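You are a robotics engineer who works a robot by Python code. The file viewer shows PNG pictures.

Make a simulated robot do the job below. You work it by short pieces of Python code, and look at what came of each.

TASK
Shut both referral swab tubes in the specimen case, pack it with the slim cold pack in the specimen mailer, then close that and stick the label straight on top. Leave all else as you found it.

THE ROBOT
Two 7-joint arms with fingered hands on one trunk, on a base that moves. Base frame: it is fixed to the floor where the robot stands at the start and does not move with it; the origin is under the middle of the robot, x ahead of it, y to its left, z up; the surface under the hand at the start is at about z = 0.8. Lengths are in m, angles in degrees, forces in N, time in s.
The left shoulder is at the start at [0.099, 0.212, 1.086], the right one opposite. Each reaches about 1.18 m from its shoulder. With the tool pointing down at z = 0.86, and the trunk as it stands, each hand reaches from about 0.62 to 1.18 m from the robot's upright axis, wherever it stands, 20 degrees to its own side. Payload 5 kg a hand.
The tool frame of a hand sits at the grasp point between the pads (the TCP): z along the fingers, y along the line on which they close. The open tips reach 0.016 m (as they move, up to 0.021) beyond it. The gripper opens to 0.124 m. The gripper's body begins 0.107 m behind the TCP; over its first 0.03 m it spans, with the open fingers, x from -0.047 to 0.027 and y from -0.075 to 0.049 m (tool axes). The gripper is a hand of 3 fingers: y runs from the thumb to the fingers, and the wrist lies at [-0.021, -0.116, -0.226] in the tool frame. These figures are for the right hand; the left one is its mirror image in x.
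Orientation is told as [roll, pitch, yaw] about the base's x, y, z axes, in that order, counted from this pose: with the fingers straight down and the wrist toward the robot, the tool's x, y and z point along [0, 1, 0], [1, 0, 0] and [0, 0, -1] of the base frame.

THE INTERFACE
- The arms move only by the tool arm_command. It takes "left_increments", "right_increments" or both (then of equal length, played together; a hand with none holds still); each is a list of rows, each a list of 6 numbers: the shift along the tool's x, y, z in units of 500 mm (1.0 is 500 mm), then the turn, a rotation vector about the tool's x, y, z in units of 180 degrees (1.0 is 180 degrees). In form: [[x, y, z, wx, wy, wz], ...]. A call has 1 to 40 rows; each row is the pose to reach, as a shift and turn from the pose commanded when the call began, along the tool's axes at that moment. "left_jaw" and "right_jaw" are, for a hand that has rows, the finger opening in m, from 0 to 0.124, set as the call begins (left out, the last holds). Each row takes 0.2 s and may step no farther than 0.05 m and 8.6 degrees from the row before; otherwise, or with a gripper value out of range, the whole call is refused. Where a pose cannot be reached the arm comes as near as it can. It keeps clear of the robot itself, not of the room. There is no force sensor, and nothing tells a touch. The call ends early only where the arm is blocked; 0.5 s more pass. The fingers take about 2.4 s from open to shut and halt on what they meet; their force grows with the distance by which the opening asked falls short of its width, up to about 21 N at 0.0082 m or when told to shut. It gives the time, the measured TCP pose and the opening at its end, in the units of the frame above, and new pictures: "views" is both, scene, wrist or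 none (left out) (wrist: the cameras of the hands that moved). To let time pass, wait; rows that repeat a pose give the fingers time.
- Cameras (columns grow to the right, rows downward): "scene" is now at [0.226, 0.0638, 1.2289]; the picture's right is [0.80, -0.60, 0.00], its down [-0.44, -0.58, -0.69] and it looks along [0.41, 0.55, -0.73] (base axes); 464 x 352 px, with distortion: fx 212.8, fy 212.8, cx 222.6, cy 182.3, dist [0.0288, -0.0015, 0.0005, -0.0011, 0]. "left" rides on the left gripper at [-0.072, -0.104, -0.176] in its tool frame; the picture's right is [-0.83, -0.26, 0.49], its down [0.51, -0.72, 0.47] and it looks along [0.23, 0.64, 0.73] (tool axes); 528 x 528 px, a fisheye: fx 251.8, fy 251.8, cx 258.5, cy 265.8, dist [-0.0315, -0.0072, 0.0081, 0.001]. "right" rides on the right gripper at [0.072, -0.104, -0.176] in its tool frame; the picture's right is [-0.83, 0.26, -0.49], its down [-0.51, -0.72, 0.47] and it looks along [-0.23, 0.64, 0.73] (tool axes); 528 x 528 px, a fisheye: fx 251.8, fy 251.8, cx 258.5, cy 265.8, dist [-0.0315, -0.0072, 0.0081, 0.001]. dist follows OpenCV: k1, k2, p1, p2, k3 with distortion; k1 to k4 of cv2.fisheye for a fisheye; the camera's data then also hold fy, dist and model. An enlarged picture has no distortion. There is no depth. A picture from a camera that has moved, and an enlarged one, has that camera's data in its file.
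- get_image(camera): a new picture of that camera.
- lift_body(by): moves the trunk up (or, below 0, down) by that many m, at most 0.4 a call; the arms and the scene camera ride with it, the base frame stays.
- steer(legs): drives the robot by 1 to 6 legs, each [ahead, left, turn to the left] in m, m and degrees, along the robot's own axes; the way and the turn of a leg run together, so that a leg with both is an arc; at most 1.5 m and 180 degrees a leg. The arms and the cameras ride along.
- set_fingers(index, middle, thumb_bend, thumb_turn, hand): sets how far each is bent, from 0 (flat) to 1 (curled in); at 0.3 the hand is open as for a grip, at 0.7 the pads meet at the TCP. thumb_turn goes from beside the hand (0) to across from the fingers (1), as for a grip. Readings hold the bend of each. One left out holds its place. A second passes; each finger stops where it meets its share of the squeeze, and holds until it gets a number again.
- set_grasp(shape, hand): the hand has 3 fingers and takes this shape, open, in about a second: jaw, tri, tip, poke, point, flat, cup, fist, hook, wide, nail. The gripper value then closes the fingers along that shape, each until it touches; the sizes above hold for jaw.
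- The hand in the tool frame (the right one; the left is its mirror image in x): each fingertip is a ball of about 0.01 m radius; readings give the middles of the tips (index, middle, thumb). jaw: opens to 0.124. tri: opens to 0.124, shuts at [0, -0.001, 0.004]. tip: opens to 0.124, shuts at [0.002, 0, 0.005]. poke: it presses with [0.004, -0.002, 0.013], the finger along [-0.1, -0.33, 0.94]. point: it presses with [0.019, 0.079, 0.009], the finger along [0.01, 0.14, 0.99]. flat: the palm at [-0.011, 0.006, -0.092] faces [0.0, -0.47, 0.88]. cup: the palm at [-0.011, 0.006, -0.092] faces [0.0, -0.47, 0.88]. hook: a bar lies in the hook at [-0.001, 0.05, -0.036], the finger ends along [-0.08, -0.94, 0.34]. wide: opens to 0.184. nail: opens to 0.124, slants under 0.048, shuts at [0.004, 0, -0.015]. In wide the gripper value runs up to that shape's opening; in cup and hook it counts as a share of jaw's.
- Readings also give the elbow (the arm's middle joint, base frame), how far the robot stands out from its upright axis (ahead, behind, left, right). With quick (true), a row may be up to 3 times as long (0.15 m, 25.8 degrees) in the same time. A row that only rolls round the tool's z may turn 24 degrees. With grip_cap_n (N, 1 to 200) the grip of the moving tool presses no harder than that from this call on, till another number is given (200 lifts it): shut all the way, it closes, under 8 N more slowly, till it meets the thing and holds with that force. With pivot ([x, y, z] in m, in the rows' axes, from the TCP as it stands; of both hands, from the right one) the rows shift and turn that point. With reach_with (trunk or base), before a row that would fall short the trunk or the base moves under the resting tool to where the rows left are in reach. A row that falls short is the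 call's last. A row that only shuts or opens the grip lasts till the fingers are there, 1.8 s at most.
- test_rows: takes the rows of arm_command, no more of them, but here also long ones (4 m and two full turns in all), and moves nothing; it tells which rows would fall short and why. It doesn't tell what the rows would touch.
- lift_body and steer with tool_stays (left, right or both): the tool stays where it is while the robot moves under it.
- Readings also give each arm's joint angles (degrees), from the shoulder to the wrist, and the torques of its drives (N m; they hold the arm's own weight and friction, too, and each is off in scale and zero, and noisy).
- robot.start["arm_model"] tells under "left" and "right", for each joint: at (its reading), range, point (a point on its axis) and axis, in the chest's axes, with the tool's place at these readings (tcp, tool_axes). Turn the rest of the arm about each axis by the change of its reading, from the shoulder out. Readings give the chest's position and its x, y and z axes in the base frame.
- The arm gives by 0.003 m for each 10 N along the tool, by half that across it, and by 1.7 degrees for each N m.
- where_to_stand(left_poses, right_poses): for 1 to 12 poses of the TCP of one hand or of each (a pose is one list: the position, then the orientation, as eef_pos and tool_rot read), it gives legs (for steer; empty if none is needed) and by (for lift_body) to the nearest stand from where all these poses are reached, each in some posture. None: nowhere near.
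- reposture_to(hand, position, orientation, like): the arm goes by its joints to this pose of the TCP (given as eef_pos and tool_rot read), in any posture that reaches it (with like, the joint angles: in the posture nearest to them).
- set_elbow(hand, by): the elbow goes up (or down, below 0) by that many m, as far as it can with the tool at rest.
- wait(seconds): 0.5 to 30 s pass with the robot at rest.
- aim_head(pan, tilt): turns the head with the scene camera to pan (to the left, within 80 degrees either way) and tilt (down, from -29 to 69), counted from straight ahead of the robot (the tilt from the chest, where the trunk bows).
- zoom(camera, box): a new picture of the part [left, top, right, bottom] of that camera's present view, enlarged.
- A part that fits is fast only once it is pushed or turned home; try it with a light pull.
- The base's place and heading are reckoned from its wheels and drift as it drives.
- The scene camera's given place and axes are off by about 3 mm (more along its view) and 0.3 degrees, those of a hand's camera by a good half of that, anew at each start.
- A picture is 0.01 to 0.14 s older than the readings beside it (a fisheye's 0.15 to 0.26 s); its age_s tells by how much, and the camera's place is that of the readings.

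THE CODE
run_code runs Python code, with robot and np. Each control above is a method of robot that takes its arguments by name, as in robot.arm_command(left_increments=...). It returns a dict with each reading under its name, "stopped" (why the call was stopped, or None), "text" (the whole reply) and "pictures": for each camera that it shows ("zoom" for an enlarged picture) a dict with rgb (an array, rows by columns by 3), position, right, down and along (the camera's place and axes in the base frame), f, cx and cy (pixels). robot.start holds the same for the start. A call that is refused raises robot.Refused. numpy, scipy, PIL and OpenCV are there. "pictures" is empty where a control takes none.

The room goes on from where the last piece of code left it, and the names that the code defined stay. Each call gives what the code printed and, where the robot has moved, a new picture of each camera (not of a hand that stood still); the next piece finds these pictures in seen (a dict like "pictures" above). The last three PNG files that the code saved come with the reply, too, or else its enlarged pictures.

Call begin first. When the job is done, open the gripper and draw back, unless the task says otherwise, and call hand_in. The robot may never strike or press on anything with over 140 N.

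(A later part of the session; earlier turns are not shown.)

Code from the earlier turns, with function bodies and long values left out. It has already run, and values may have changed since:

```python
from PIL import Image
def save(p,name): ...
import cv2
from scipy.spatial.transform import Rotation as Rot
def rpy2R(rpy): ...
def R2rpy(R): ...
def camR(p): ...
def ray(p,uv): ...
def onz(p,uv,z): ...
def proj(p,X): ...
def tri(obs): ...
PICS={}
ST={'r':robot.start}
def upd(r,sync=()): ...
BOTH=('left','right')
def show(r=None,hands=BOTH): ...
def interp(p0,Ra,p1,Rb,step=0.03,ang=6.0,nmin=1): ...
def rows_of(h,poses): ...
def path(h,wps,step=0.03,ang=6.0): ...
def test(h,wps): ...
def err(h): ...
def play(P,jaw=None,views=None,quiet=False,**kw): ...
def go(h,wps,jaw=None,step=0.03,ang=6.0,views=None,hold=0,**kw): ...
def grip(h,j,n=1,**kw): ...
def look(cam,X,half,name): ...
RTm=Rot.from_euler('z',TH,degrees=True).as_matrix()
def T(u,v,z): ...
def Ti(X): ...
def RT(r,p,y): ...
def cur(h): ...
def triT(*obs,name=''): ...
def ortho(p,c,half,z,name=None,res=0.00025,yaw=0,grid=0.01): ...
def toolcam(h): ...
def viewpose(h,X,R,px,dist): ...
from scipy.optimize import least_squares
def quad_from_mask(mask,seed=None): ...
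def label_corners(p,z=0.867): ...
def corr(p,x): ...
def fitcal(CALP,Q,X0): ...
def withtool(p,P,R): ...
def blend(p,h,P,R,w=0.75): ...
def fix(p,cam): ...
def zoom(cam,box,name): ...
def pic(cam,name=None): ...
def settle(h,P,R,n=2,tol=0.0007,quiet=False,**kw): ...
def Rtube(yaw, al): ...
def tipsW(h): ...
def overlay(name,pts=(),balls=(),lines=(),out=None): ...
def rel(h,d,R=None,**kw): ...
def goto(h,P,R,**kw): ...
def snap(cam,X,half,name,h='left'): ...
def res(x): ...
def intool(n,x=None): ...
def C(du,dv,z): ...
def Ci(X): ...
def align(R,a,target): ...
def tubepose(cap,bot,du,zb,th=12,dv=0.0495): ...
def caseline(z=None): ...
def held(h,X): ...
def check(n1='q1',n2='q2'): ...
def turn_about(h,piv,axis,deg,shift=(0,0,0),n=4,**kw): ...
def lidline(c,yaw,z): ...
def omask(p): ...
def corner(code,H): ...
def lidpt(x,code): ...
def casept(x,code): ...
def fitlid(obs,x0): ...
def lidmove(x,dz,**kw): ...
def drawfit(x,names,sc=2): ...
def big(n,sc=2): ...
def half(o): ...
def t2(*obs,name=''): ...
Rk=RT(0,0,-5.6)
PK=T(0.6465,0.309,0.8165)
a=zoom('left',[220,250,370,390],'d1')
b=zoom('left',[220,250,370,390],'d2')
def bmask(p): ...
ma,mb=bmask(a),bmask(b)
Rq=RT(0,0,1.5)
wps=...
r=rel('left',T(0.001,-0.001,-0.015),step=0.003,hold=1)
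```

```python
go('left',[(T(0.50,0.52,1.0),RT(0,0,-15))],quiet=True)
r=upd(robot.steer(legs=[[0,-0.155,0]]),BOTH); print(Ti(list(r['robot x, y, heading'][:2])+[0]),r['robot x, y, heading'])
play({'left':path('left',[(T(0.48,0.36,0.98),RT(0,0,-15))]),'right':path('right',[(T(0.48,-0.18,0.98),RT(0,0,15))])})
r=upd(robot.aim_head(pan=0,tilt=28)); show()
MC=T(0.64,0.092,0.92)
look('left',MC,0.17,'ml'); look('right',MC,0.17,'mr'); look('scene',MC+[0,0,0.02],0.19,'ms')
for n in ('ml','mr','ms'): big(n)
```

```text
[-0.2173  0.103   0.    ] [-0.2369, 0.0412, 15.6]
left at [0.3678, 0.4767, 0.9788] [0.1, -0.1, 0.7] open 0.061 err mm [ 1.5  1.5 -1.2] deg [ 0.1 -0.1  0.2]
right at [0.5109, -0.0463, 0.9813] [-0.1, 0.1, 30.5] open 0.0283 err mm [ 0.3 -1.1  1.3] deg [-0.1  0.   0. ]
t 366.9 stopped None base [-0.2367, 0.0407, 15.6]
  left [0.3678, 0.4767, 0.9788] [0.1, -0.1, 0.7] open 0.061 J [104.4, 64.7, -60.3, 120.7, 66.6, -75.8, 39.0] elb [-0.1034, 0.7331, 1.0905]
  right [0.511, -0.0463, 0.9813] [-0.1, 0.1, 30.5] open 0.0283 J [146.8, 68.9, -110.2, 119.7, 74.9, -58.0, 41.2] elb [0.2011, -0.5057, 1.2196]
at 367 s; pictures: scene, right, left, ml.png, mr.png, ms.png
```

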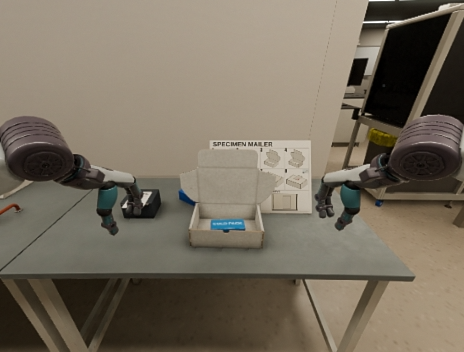

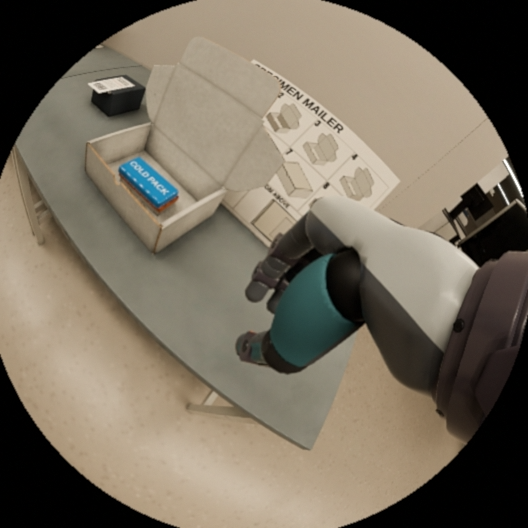

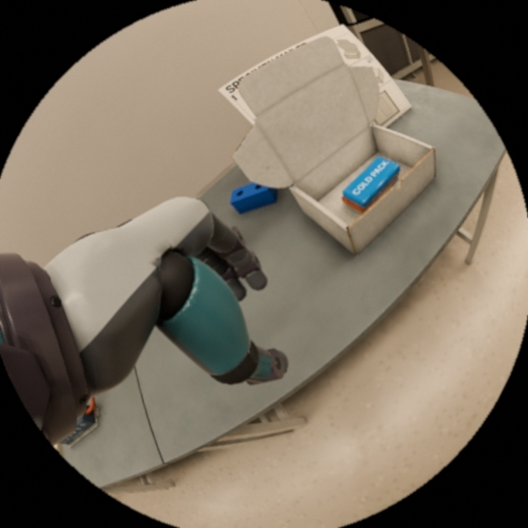

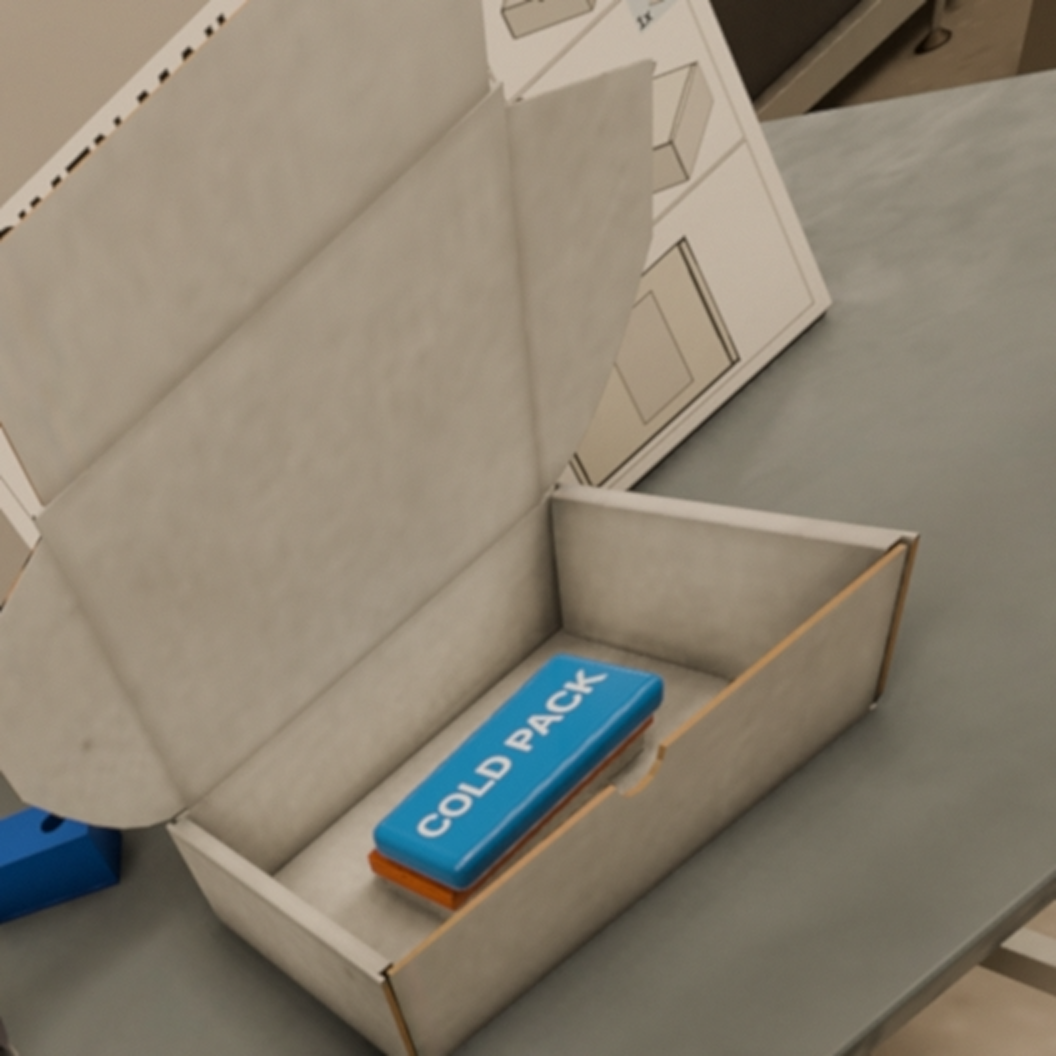

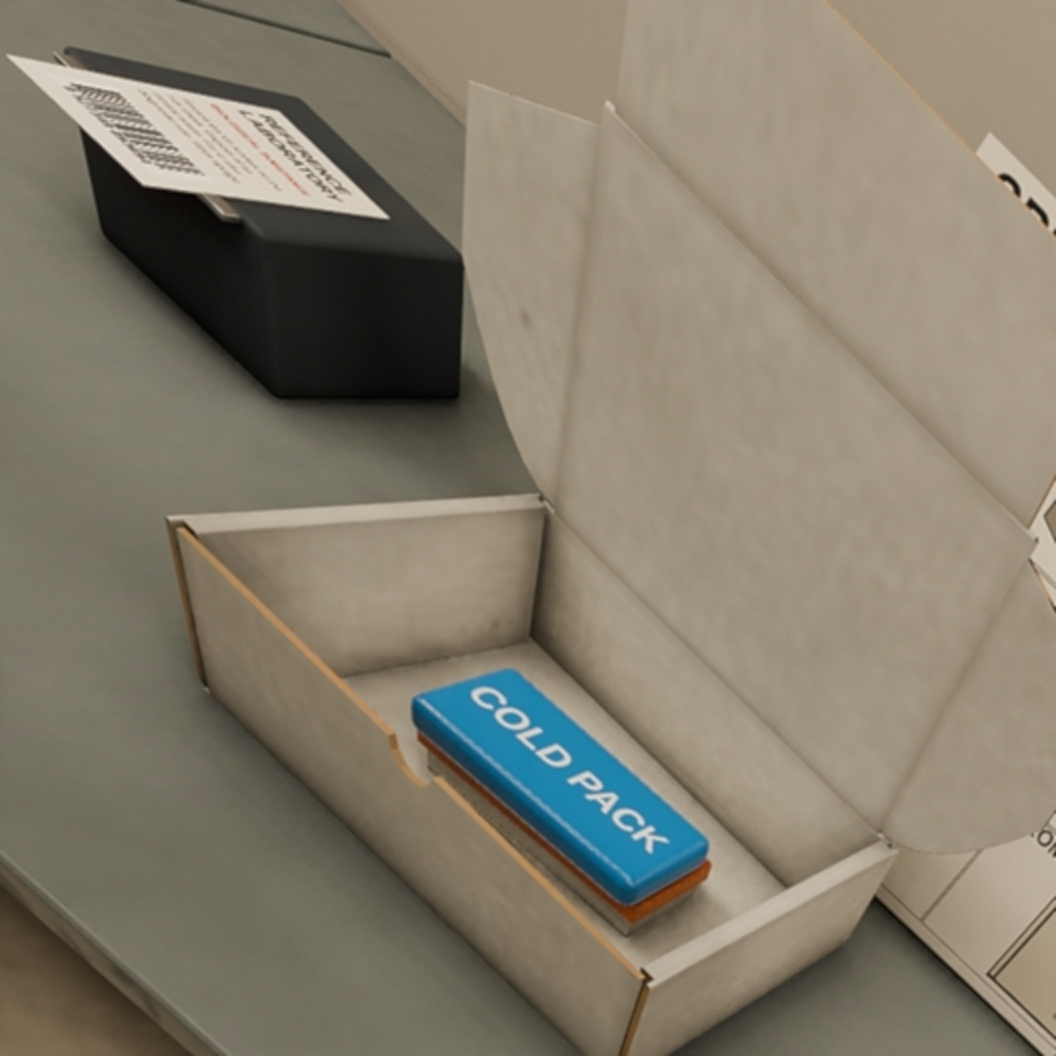

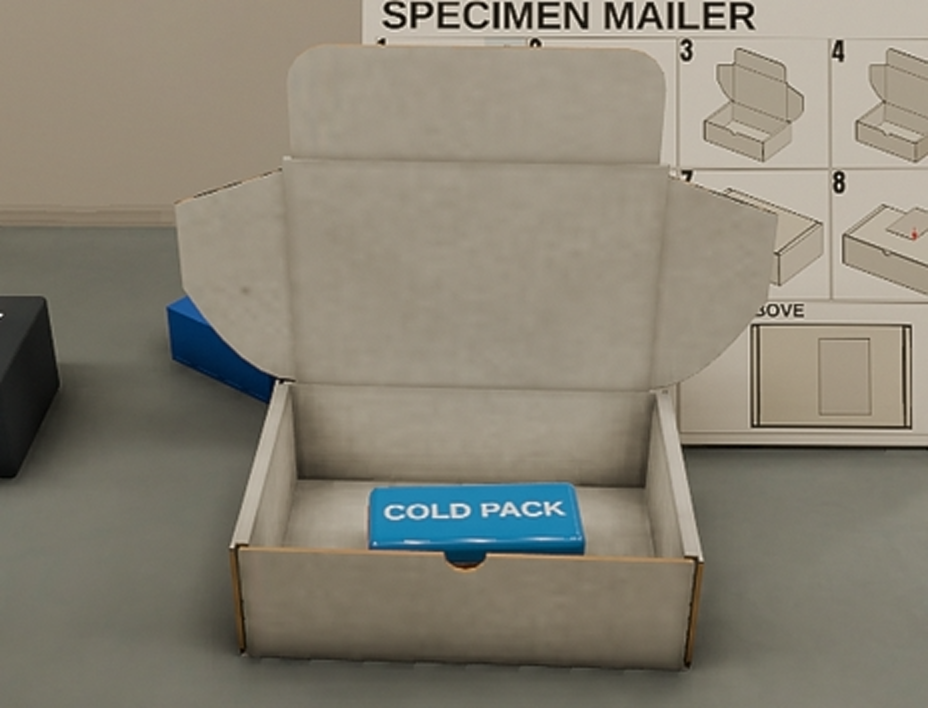

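```python
BX=np.array([0.632,0.093,-2.3]); ANG={'lid':90.,'L':0.,'R':0.,'T':0.}
HA,HZ,LL,LW=0.076,0.876,0.148,0.108
def RBx(bx=None):
    bx=BX if bx is None else bx; return RTm@Rot.from_euler('z',bx[2],degrees=True).as_matrix()
def Bw(X,bx=None):
    bx=BX if bx is None else bx; return np.array(X,float)@RBx(bx).T+T(bx[0],bx[1],0)
def Bi(X): return (np.array(X,float)-T(BX[0],BX[1],0))@RBx()
def lidax(th):
    t=np.radians(th); return np.array([-np.cos(t),0,np.sin(t)]),np.array([-np.sin(t),0,-np.cos(t)])  # along lid, inward normal
def lidp(s,b,th,n=0):
    e,m=lidax(th); return np.array([HA,b,HZ])+e*s+m*n
def flapp(side,s,d,th,ph,n=0):
    e,m=lidax(th); f=np.radians(ph); sg=1 if side=='L' else -1; bb=np.array([0,sg,0.])
    return lidp(s,sg*LW,th)+d*(np.cos(f)*bb+np.sin(f)*m)+n*(np.sin(f)*bb-np.cos(f)*m)   # n>0: outer side
def tuckp(b,d,th,ph,n=0):
    e,m=lidax(th); f=np.radians(ph); return lidp(LL,b,th)+d*(np.cos(f)*e+np.sin(f)*m)+n*(np.sin(f)*e-np.cos(f)*m)
FLAP=[(0.005,0),(0.012,0.02),(0.03,0.045),(0.062,0.064),(0.119,0.064),(0.142,0)]
TUCK=[(0.105,0),(0.105,0.052),(0.099,0.066),(0.085,0.072),(-0.085,0.072),(-0.099,0.066),(-0.105,0.052),(-0.105,0)]
def keypt(k,g):
    sg=1 if k[-1]=='L' else -1; n=k[:-1]; th=g['lid']
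    if n=='ft': return np.array([-0.0775,sg*0.1195,0.8745])
    if n=='fb': return np.array([-0.0775,sg*0.1185,0.8])
    if n=='bt': return np.array([0.0775,sg*0.1195,0.8745])
    if n=='notch': return np.array([-0.076,sg*0.011,0.8745])
    if n=='it': return np.array([0.0745,sg*0.111,0.8745])
    if n=='if': return np.array([0.0745,sg*0.111,0.803])
    if n=='lid': return lidp(LL,sg*0.107,th)
    if n=='tip': return flapp(k[-1],0.119,0.064,th,g[k[-1]])
    if n=='low': return flapp(k[-1],0.062,0.064,th,g[k[-1]])
    if n=='tuck': return tuckp(sg*0.099,0.066,th,g['T'])
def fitbox(obs,free=('lid','L','R','T'),sc=2,setit=True):
    global BX
    def unpack(x): g=dict(ANG); g.update(zip(free,x[3:3+len(free)])); return x[:3],g
    def res(x):
        bx,g=unpack(x); out=[]
        for n,d in obs.items():
            p=PICS[n]
            for k,uv in d.items():
                X=Bw(keypt(k,g),bx); dep=(X-p['position'])@p['along']; out+=list((proj(p,X)-((np.array(uv)+0.5)/sc-0.5))/p['f']*dep*1000/1.5)
        return np.r_[out,(x[:2]-BX[:2])/0.05,(x[2]-BX[2])/20,(x[3:]-[ANG[f] for f in free])/100]
    s=least_squares(res,np.r_[BX,[ANG[f] for f in free]],loss='soft_l1'); bx,g=unpack(s.x)
    print('box',bx.round(4),{k:round(float(v),1) for k,v in g.items()},'rms mm',(np.sqrt((s.fun**2).mean())*1.5).round(1),'max',(abs(s.fun).max()*1.5).round(1))
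    if setit: BX=bx; ANG.update(g)
def boxlines(g=None):
    g=g or ANG; th=g['lid']
    Ls=[[keypt(k,g) for k in ('ftL','ftR','btR','btL','ftL','fbL','fbR','ftR')],[lidp(0,LW,th),lidp(LL,LW,th),lidp(LL,-LW,th),lidp(0,-LW,th)],
        [flapp('L',s,d,th,g['L']) for s,d in FLAP],[flapp('R',s,d,th,g['R']) for s,d in FLAP],[tuckp(b,d,th,g['T']) for b,d in TUCK]]
    out=[]
    for L in Ls:
        L=np.array(L); out.append(Bw(np.concatenate([np.linspace(L[i],L[i+1],6) for i in range(len(L)-1)])))
    return out
def drawbox(n,sc=2,g=None):
    p=PICS[n]; im=cv2.resize(np.asarray(p['rgb']).astype(np.uint8),None,fx=sc,fy=sc,interpolation=cv2.INTER_CUBIC)
    for L in boxlines(g): cv2.polylines(im,[((proj(p,L)+0.5)*sc-0.5).round().astype(np.int32)],False,(0,255,255),1)
    Image.fromarray(im).save(n+'.png')
fitbox({'ml':{'ftL':[380,978],'ftR':[920,535],'fbR':[876,710],'notchL':[613,787],'notchR':[663,747],'itR':[552,494],'ifR':[561,630],'lidL':[38,517],'lidR':[500,84],'tipR':[655,60],'lowR':[652,235]},
'mr':{'ftL':[165,517],'fbL':[206,692],'ftR':[650,986],'notchL':[392,735],'notchR':[438,778],'itL':[545,507],'ifL':[528,638],'lidL':[608,102],'lidR':[1036,540],'tipL':[470,81],'lowL':[464,265]},
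'ms':{'ftL':[230,547],'ftR':[705,561],'fbL':[241,655],'fbR':[690,668],'lidL':[285,158],'lidR':[670,165],'tipL':[175,204],'tipR':[778,215],'lowL':[183,293],'lowR':[768,297],'tuckL':[294,55],'tuckR':[659,59]}})
for n in ('ml','mr','ms'): drawbox(n)
```

```text
box [ 0.6316  0.0905 -2.5746] {'lid': 90.1, 'L': -0.7, 'R': -0.8, 'T': 11.2} rms mm 1.1 max 3.5
at 367 s; pictures: ml.png, mr.png, ms.png
```

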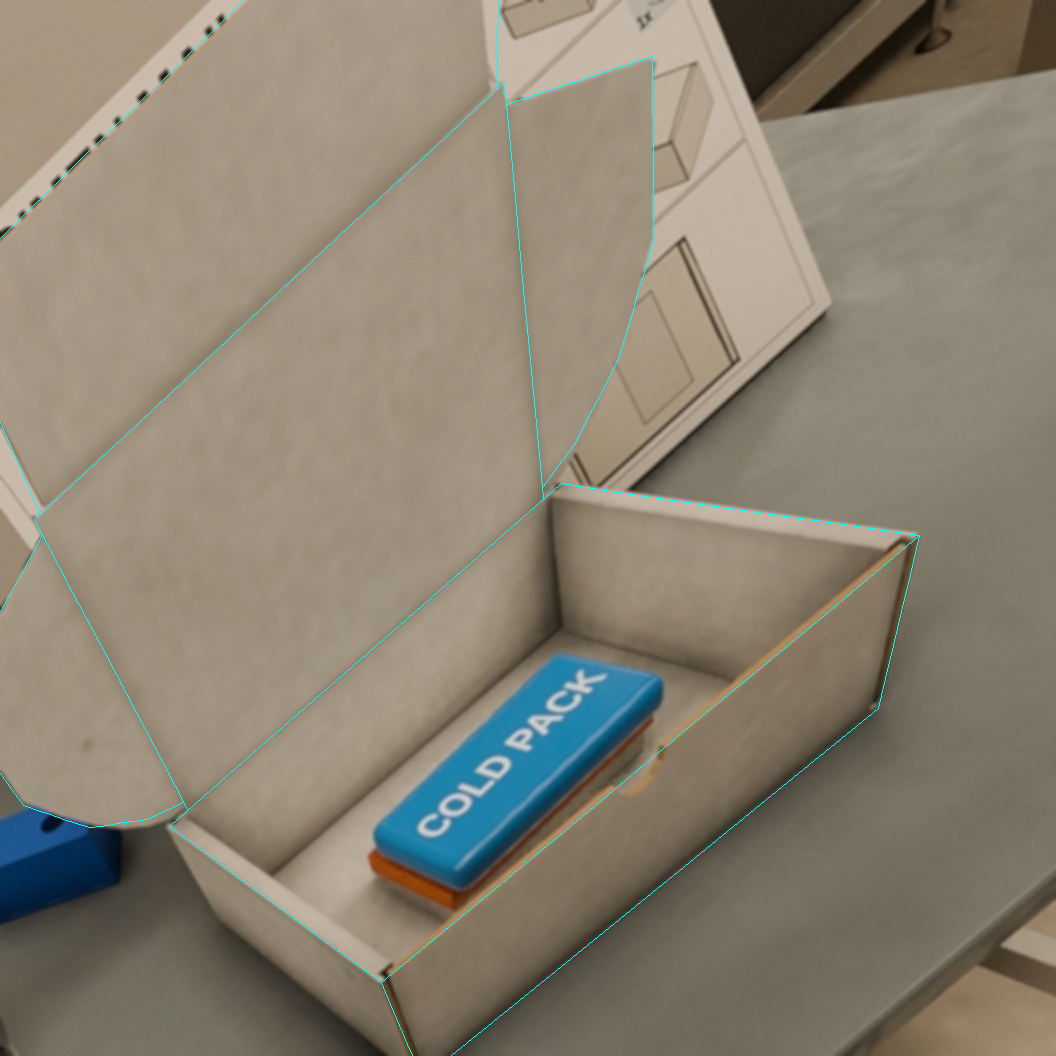

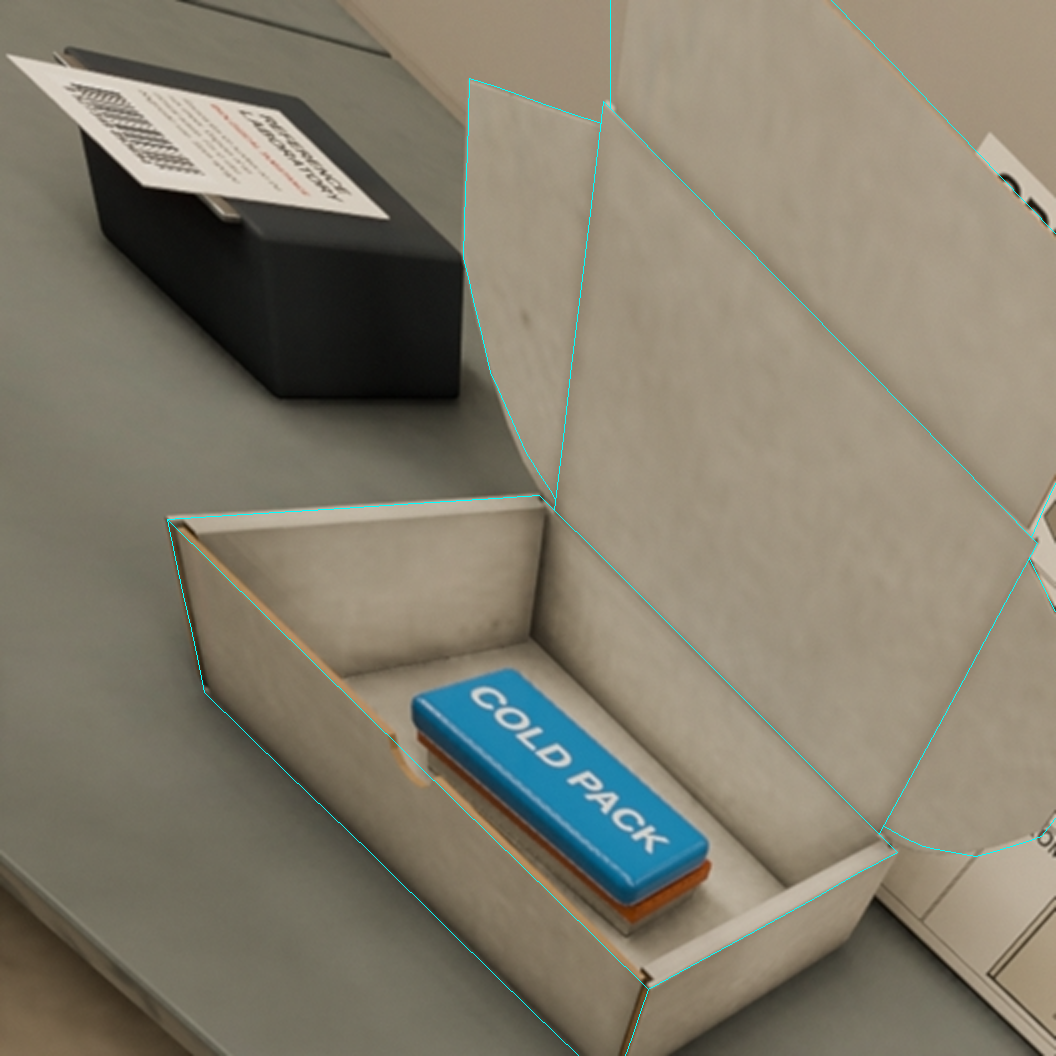

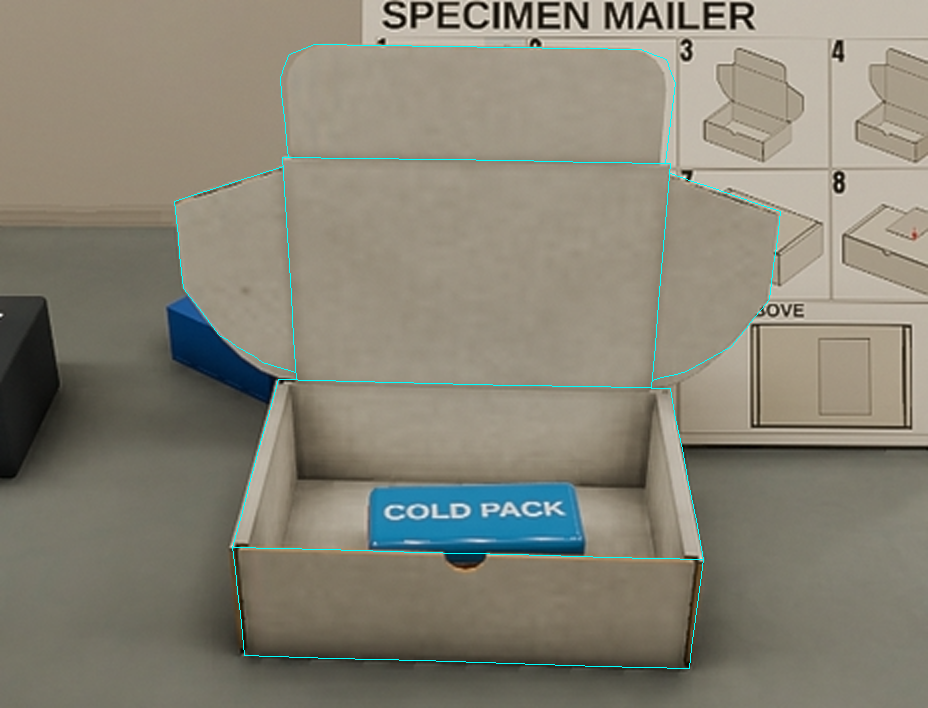

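```python
ANG.update(lid=90.,L=0.,R=0.,T=0.)
TUCK=[(0.104,0),(0.103,0.049),(0.097,0.063),(0.083,0.0685),(-0.083,0.0685),(-0.097,0.063),(-0.103,0.049),(-0.104,0)]
def Rside(h,head,al):
    """tool z at heading head (box frame), al below level; index on top"""
    y,a=np.radians([head,al]); z=np.array([np.cos(y)*np.cos(a),np.sin(y)*np.cos(a),-np.sin(a)]); yy=np.array([-np.sin(y),np.cos(y),0])*(1 if h=='left' else -1)
    return RBx()@np.array([np.cross(yy,z),yy,z]).T
def ftip(h): f=np.array(ST['r'][h+'_fingertips']); return f[:2].mean(0)
def flap_pose(h,ph,th=90,s=0.08,d=0.048,n=0.012,ft=None,head=None,al=20):
    side='L' if h=='left' else 'R'; sg=1 if h=='left' else -1
    hd=-75+45*min(ph,130)/130 if head is None else head
    R=Rside(h,sg*hd,al); ft=ftip(h) if ft is None else ft
    return Bw(flapp(side,s,d,th,ph,n))-R@ft,R
grip('left',0.07,1,quiet=True,grip_cap_n=200)
P0,R0_=flap_pose('left',0,d=0.13,n=0.025); P1,_=flap_pose('left',0,n=0.02)
print(Bi(P0),Bi(P1),'wrist',Bi(P1+R0_@[0.021,-0.116,-0.226]))
wps=[(P0+T(-0.04,0.05,0.04),R0_),(P0,R0_),(P1,R0_)]
print(test('left',wps+[flap_pose('left',f) for f in (0,30,60,90,130)]))
go('left',wps,hold=1); show(); print(Bi(tipsW('left')))
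def views(c=(0.02,0,0.95),hs=0.19,hr=0.17,hl=0.12,cl=None,cr=None,draw=True,cams=('left','right','scene')):
    for cam,n,cc,hh in (('left','ml',cl,hl),('right','mr',cr,hr),('scene','ms',None,hs)):
        if cam in cams:
            look(cam,Bw(c if cc is None else cc),hh,n)
            drawbox(n) if draw else big(n)
views(cl=(0.06,0.13,0.95),cr=(0.04,0.05,0.95))
```

```text
[0.0582 0.2297 0.9607] [0.0532 0.1477 0.9607] wrist [-0.1157  0.3298  1.0183]
every row is in reach
left fingertips at the last pose, as now bent (base frame): [[0.601, 0.346, 0.967], [0.592, 0.349, 0.943], [0.571, 0.262, 0.958]]
left at [0.6005, 0.4129, 0.9577] [-69.9, 0.2, 27.6] open 0.0682 err mm [-2.8  1.  -3. ] deg [-0.   0.2 -0.3]
t 372.6 stopped None base [-0.2368, 0.0408, 15.6]
  left [0.6005, 0.4129, 0.9577] [-69.9, 0.2, 27.6] open 0.0682 J [87.4, 48.7, -54.5, 93.2, 75.2, -24.1, 69.8] elb [-0.0237, 0.6734, 0.9701]
  right [0.5108, -0.046, 0.9814] [-0.2, 0.0, 30.5] open 0.0283 J [146.7, 68.8, -110.2, 119.7, 74.8, -58.0, 41.2] elb [0.2011, -0.5057, 1.2196]
[[0.0956 0.1524 0.9641]
 [0.093  0.1626 0.9413]
 [0.0083 0.134  0.9568]]
at 373 s; pictures: scene, left, ml.png, mr.png, ms.png
```

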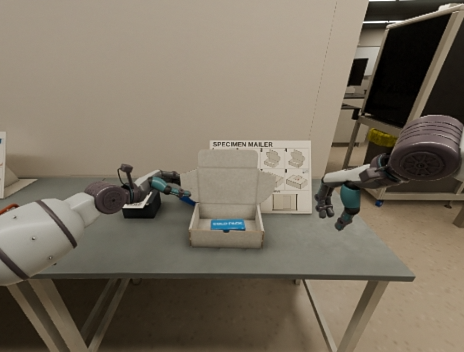

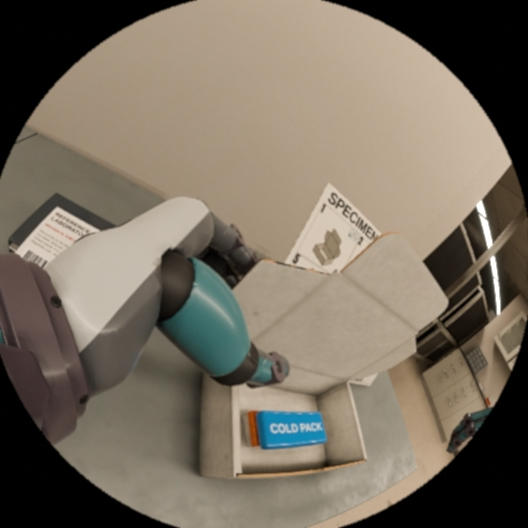

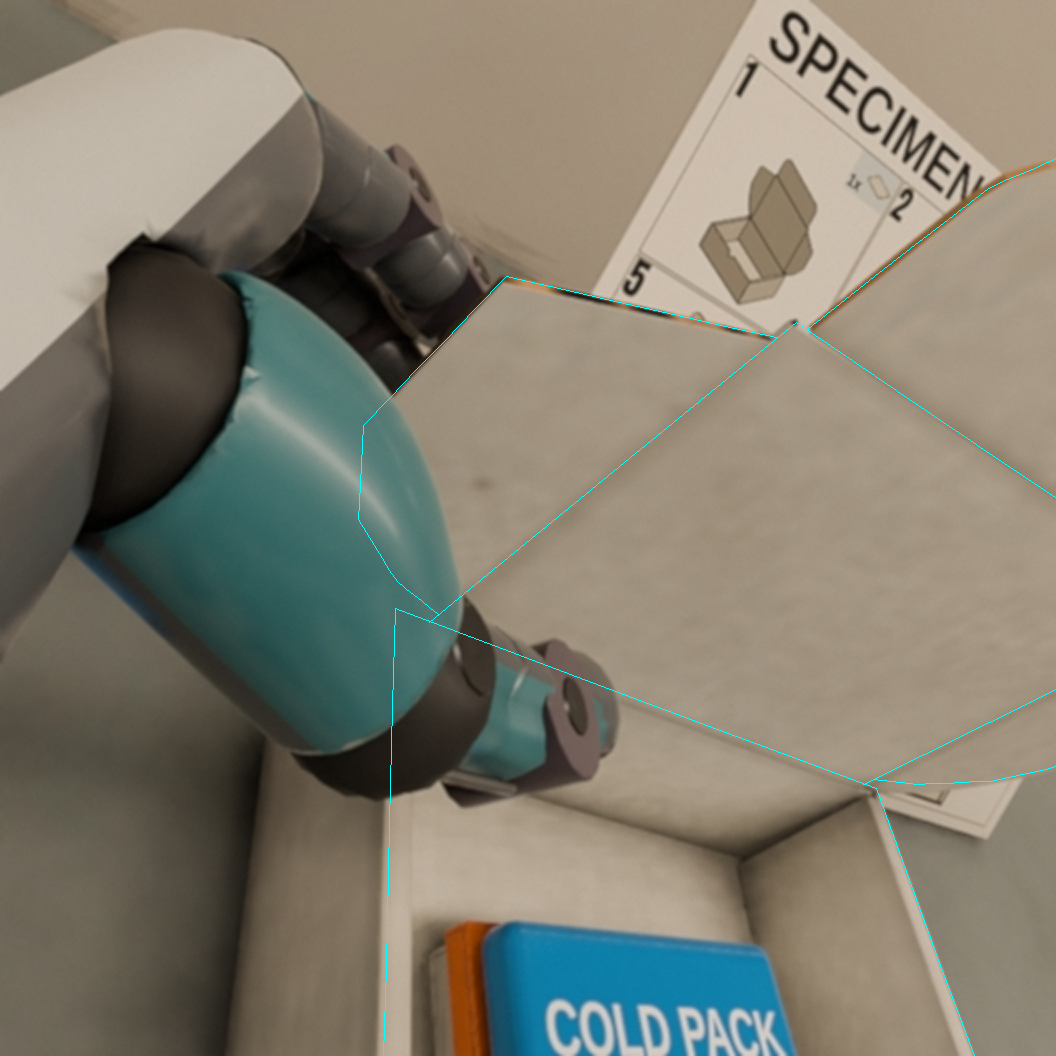

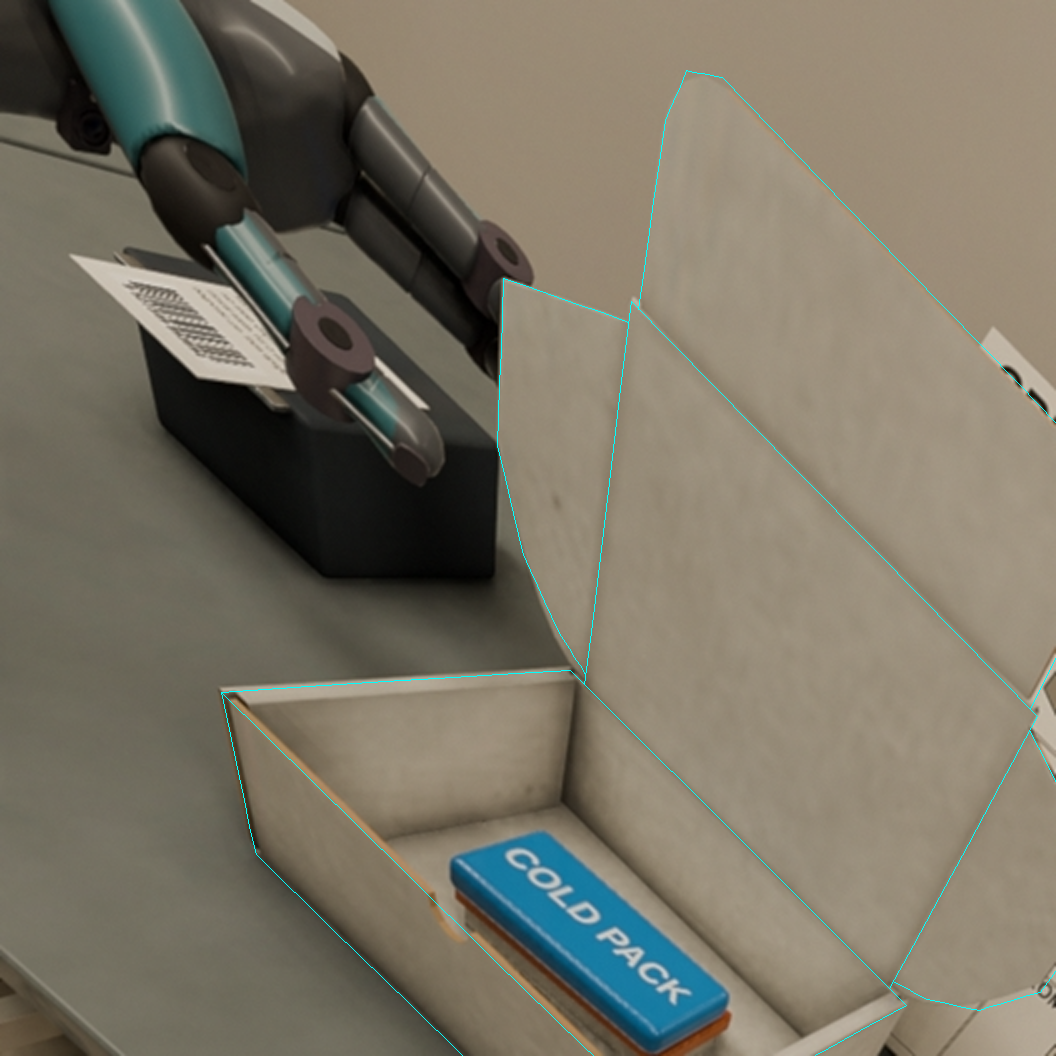

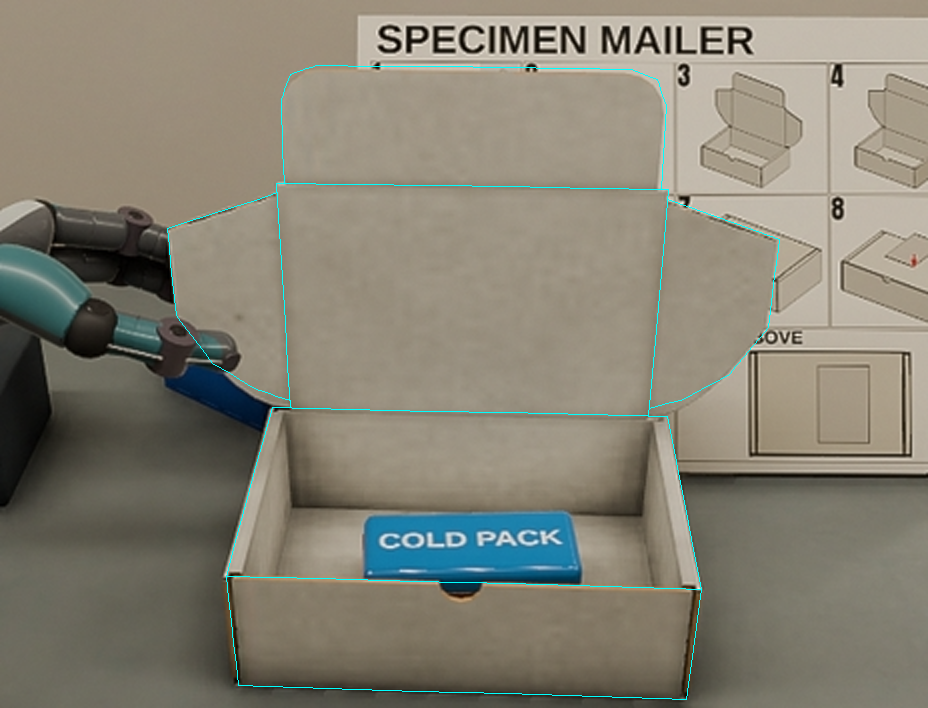

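```python
FT={'left':ftip('left')}
def sweep(h,a,b,step=5,**kw):
    n=max(1,int(np.ceil(abs(b-a)/step))); return [flap_pose(h,f,ft=FT[h],**kw) for f in np.linspace(a,b,n+1)]
go('left',sweep('left',0,35),hold=1)
ANG['L']=35.
views(cr=(0.04,0.05,0.95),cams=('right','scene'))
```

```text
left at [0.5728, 0.3929, 0.9602] [-69.7, 0.1, 40.1] open 0.0697 err mm [ 1.9 -0.4 -0.7] deg [0.2 0.3 0.1]
at 375 s; pictures: scene, left, mr.png, ms.png
```

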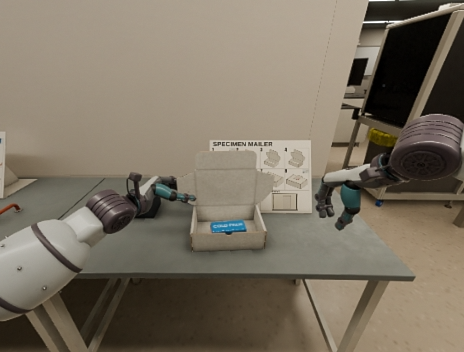

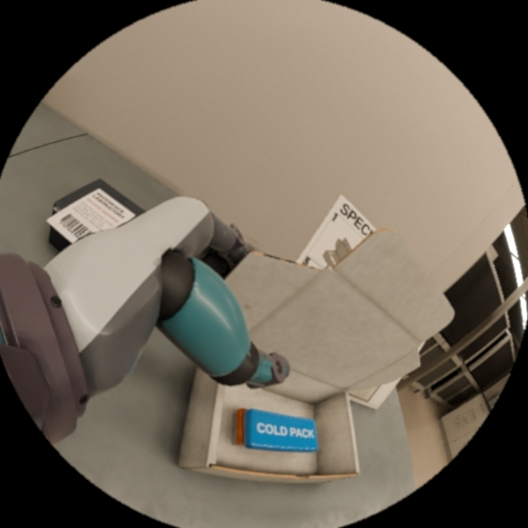

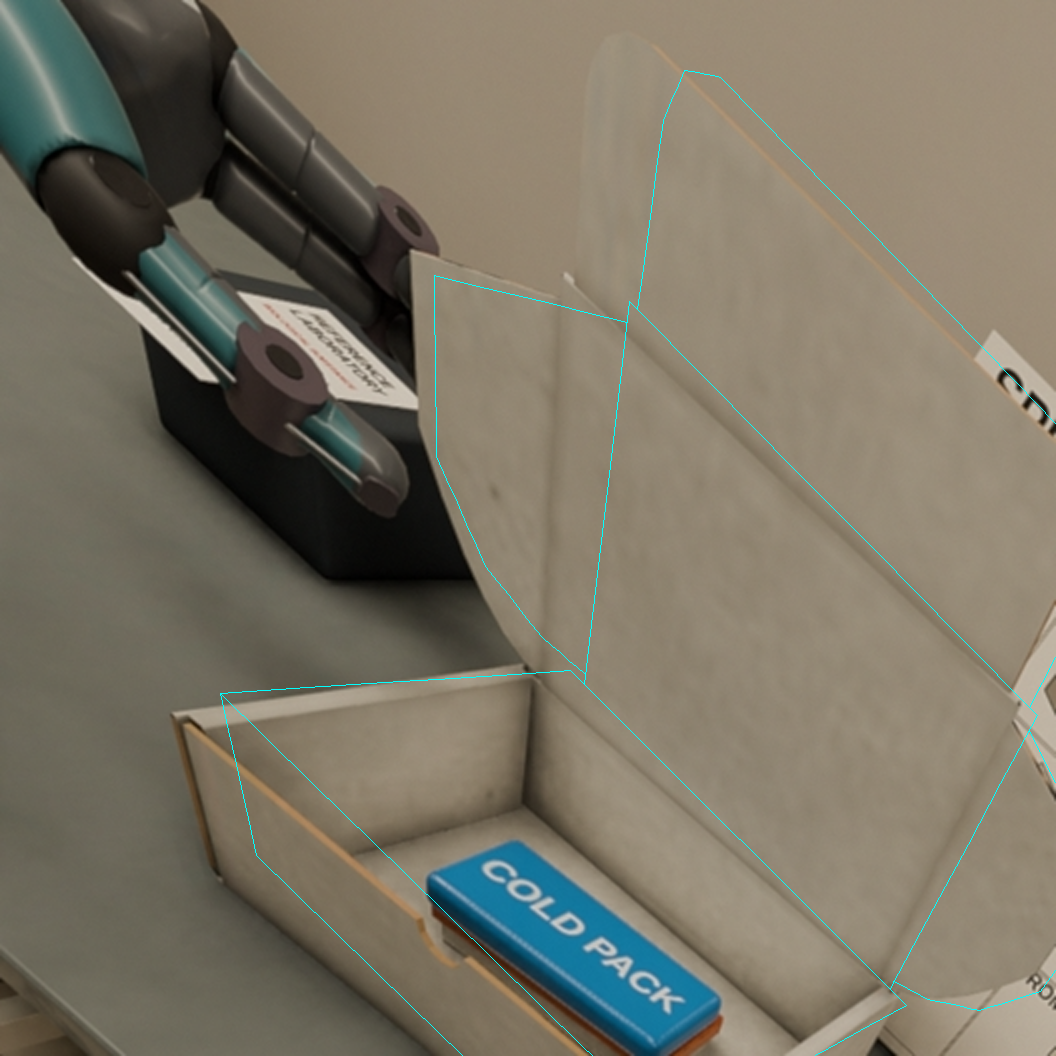

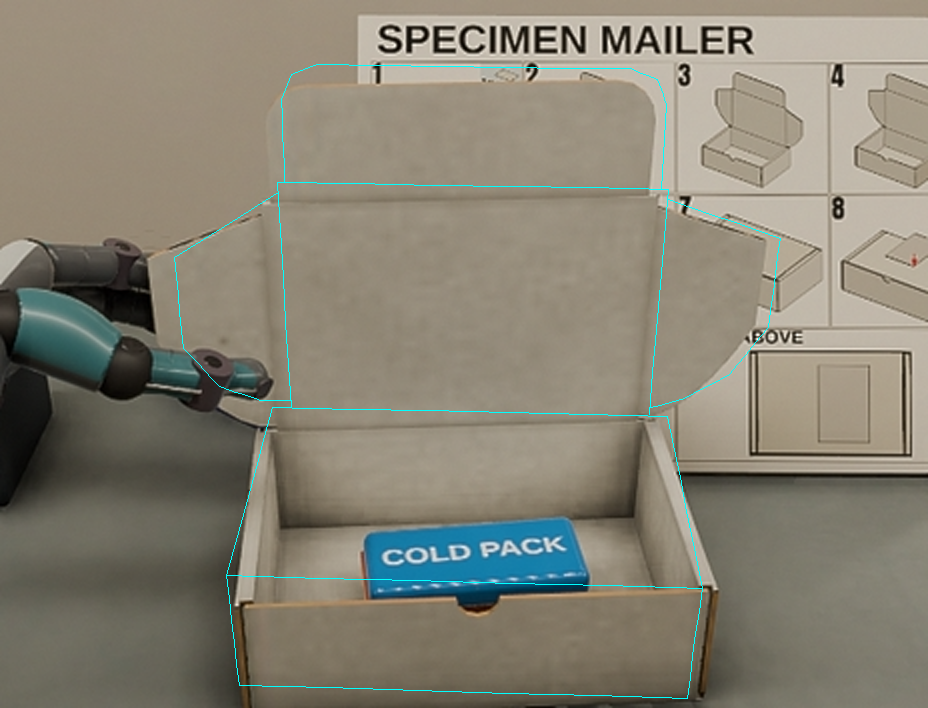

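```python
go('left',sweep('left',35,0)+[(P1,R0_)],hold=1,quiet=True)
ANG['L']=0.; BX=np.array([0.612,0.085,4.5])
views(cl=(0.0,0.1,0.92),hl=0.13,cr=(0.02,0.0,0.93),draw=False)
```

```text
at 377 s; pictures: scene, left, ml.png, mr.png, ms.png
```

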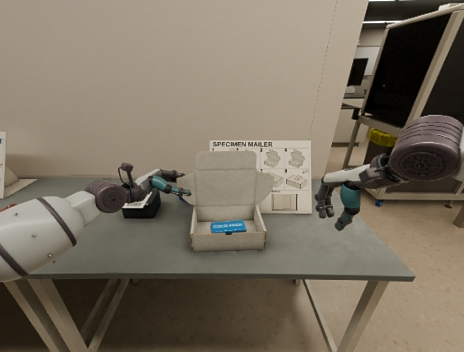

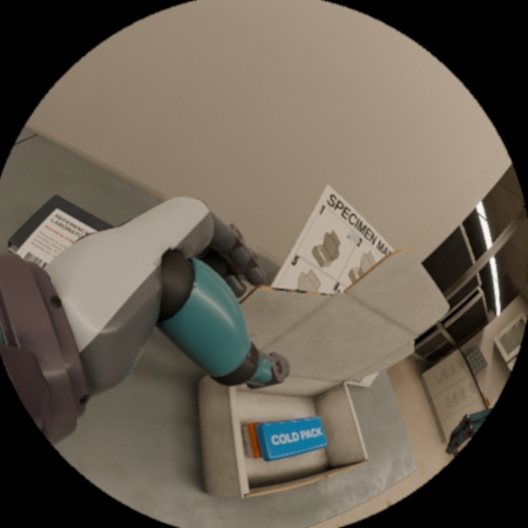

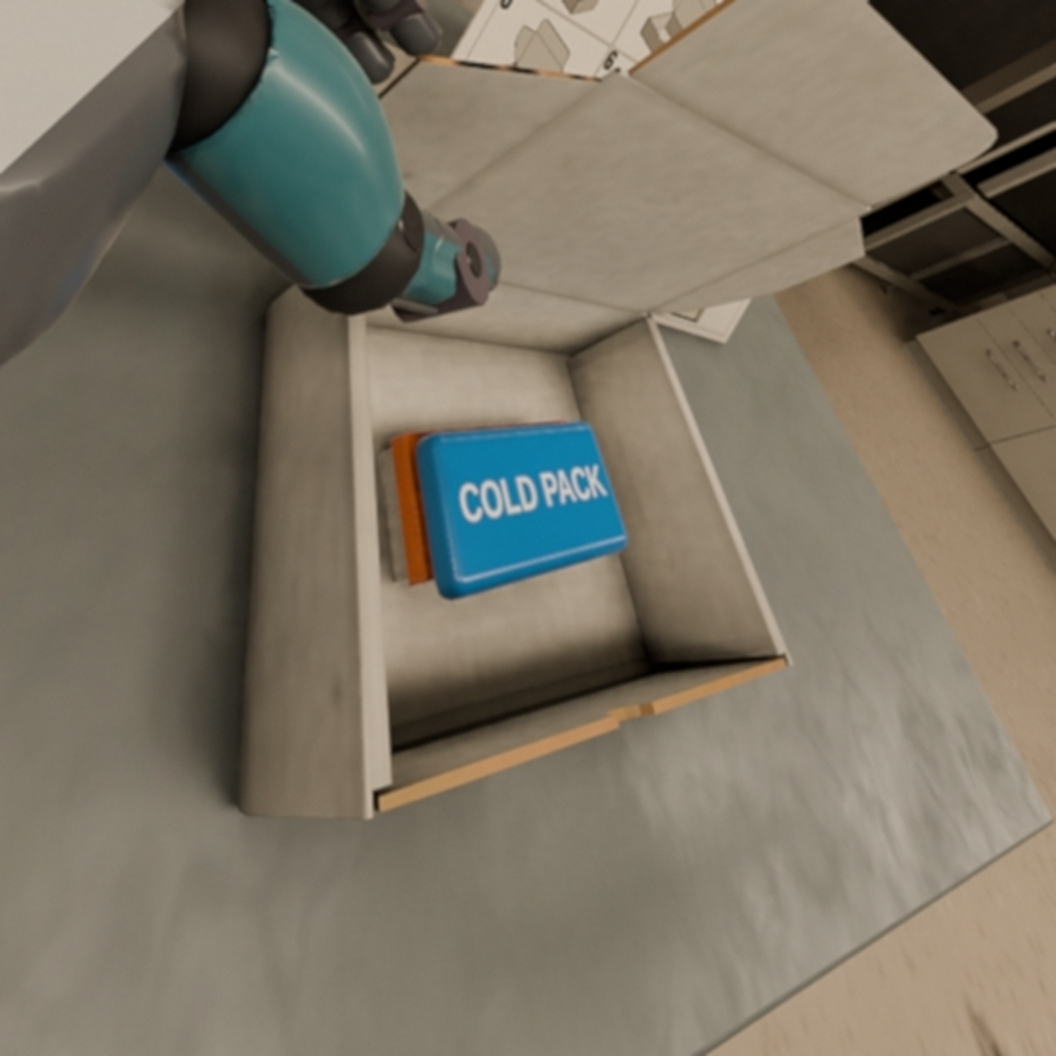

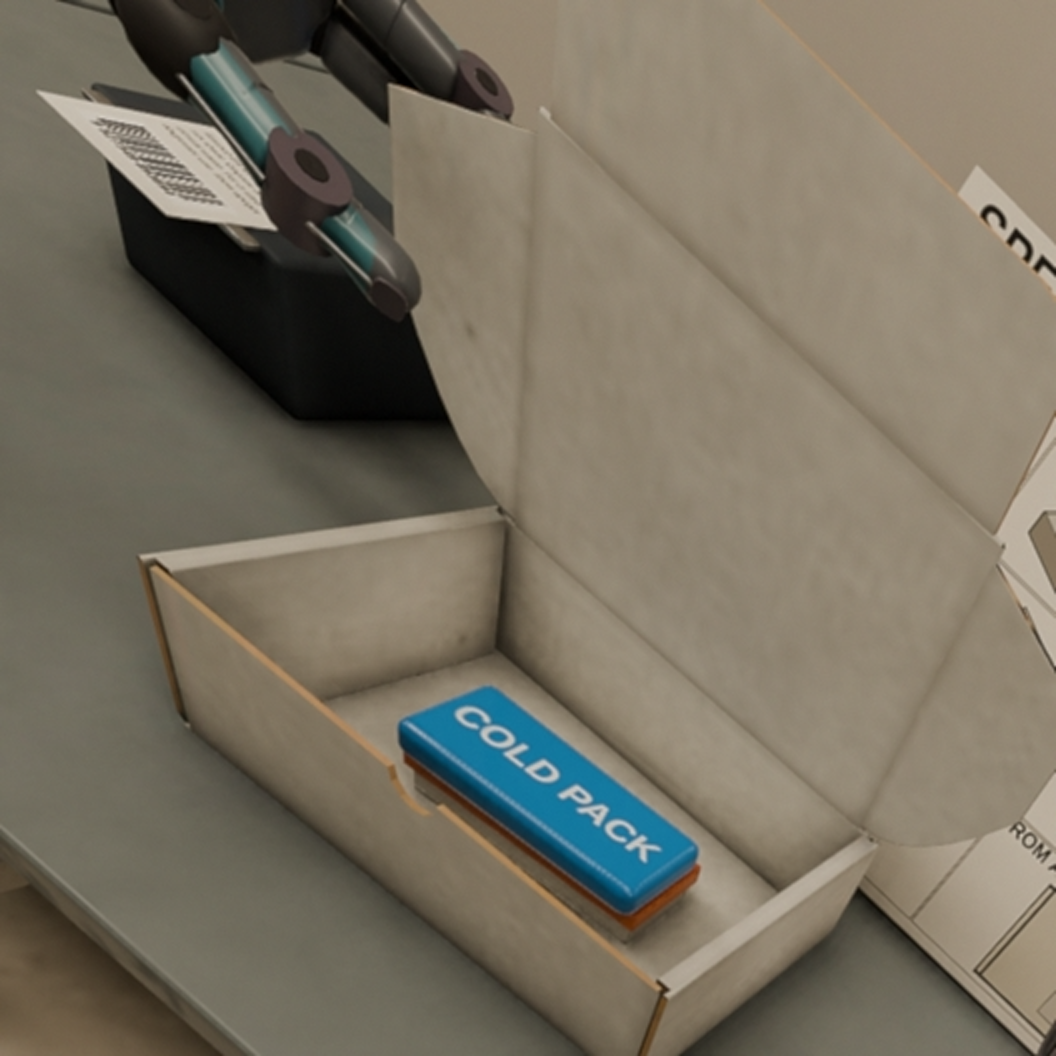

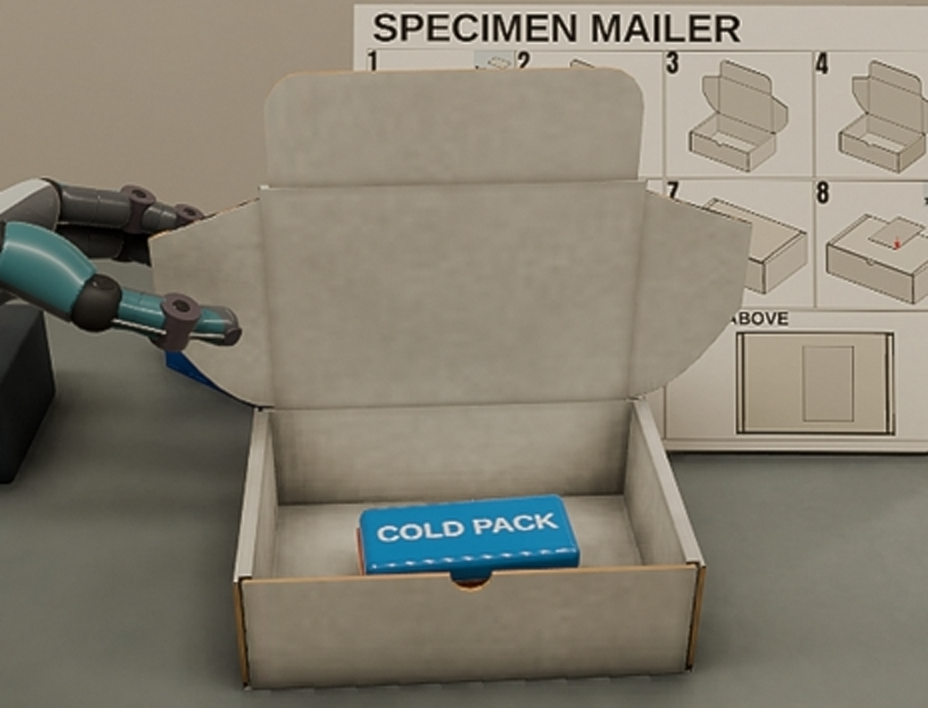

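```python
fitbox({'mr':{'ftL':[138,556],'fbL':[188,728],'ftR':[669,998],'notchL':[391,765],'notchR':[441,805],'itL':[507,521],'ifL':[496,650],'lidL':[544,108],'lidR':[1004,546],'tipL':[389,85]},
'ms':{'ftL':[233,581],'ftR':[706,565],'fbL':[245,689],'fbR':[694,670],'lidL':[262,186],'lidR':[648,180],'tipL':[149,237],'tipR':[751,223],'lowR':[744,305]},
'ml':{'ftL':[367,819],'ftR':[792,665],'itR':[646,320],'ifR':[570,354],'lidR':[872,208],'tipR':[861,219]}},free=('lid','L','R'))
def hold_pose(h,z,a=-0.02):
    sg=1 if h=='left' else -1; R=RBx()@rpy2R([0,0,-90*sg]); return Bw([a,sg*0.1152,z]),R
PH_,RH_=hold_pose('right',0.90)
print(test('right',[(PH_+[0,0,0.06],RH_),(PH_,RH_),(PH_-[0,0,0.02],RH_)]))
go('right',[(PH_+T(-0.02,-0.03,0.06),RH_)],jaw=0.0,quiet=True,grip_cap_n=200); goto('right',PH_,RH_,step=0.012,hold=1); print(Bi(tipsW('right')))
look('scene',Bw([-0.02,-0.115,0.89]),0.06,'g1'); look('right',Bw([-0.02,-0.115,0.88]),0.06,'g2'); look('left',Bw([-0.02,-0.115,0.89]),0.07,'g0')
```

```text
box [0.6213 0.0893 2.7887] {'lid': 88.9, 'L': 1.9, 'R': -3.2, 'T': 0.0} rms mm 2.8 max 19.0
every row is in reach
right fingertips at the last pose, as now bent (base frame): [[0.577, 0.157, 0.876], [0.6, 0.163, 0.876], [0.602, 0.111, 0.877]]
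right at [0.5929, 0.1369, 0.9019] [-0.2, -0.4, 108.6] open 0.0 err mm [ 3.  -0.8  1.2] deg [0.3 0.2 0. ]
[[-0.0276 -0.1074  0.8973]
 [-0.0027 -0.1103  0.8978]
 [-0.0184 -0.1193  0.8998]]
at 384 s; pictures: scene, right, g1.png, g2.png, g0.png
```

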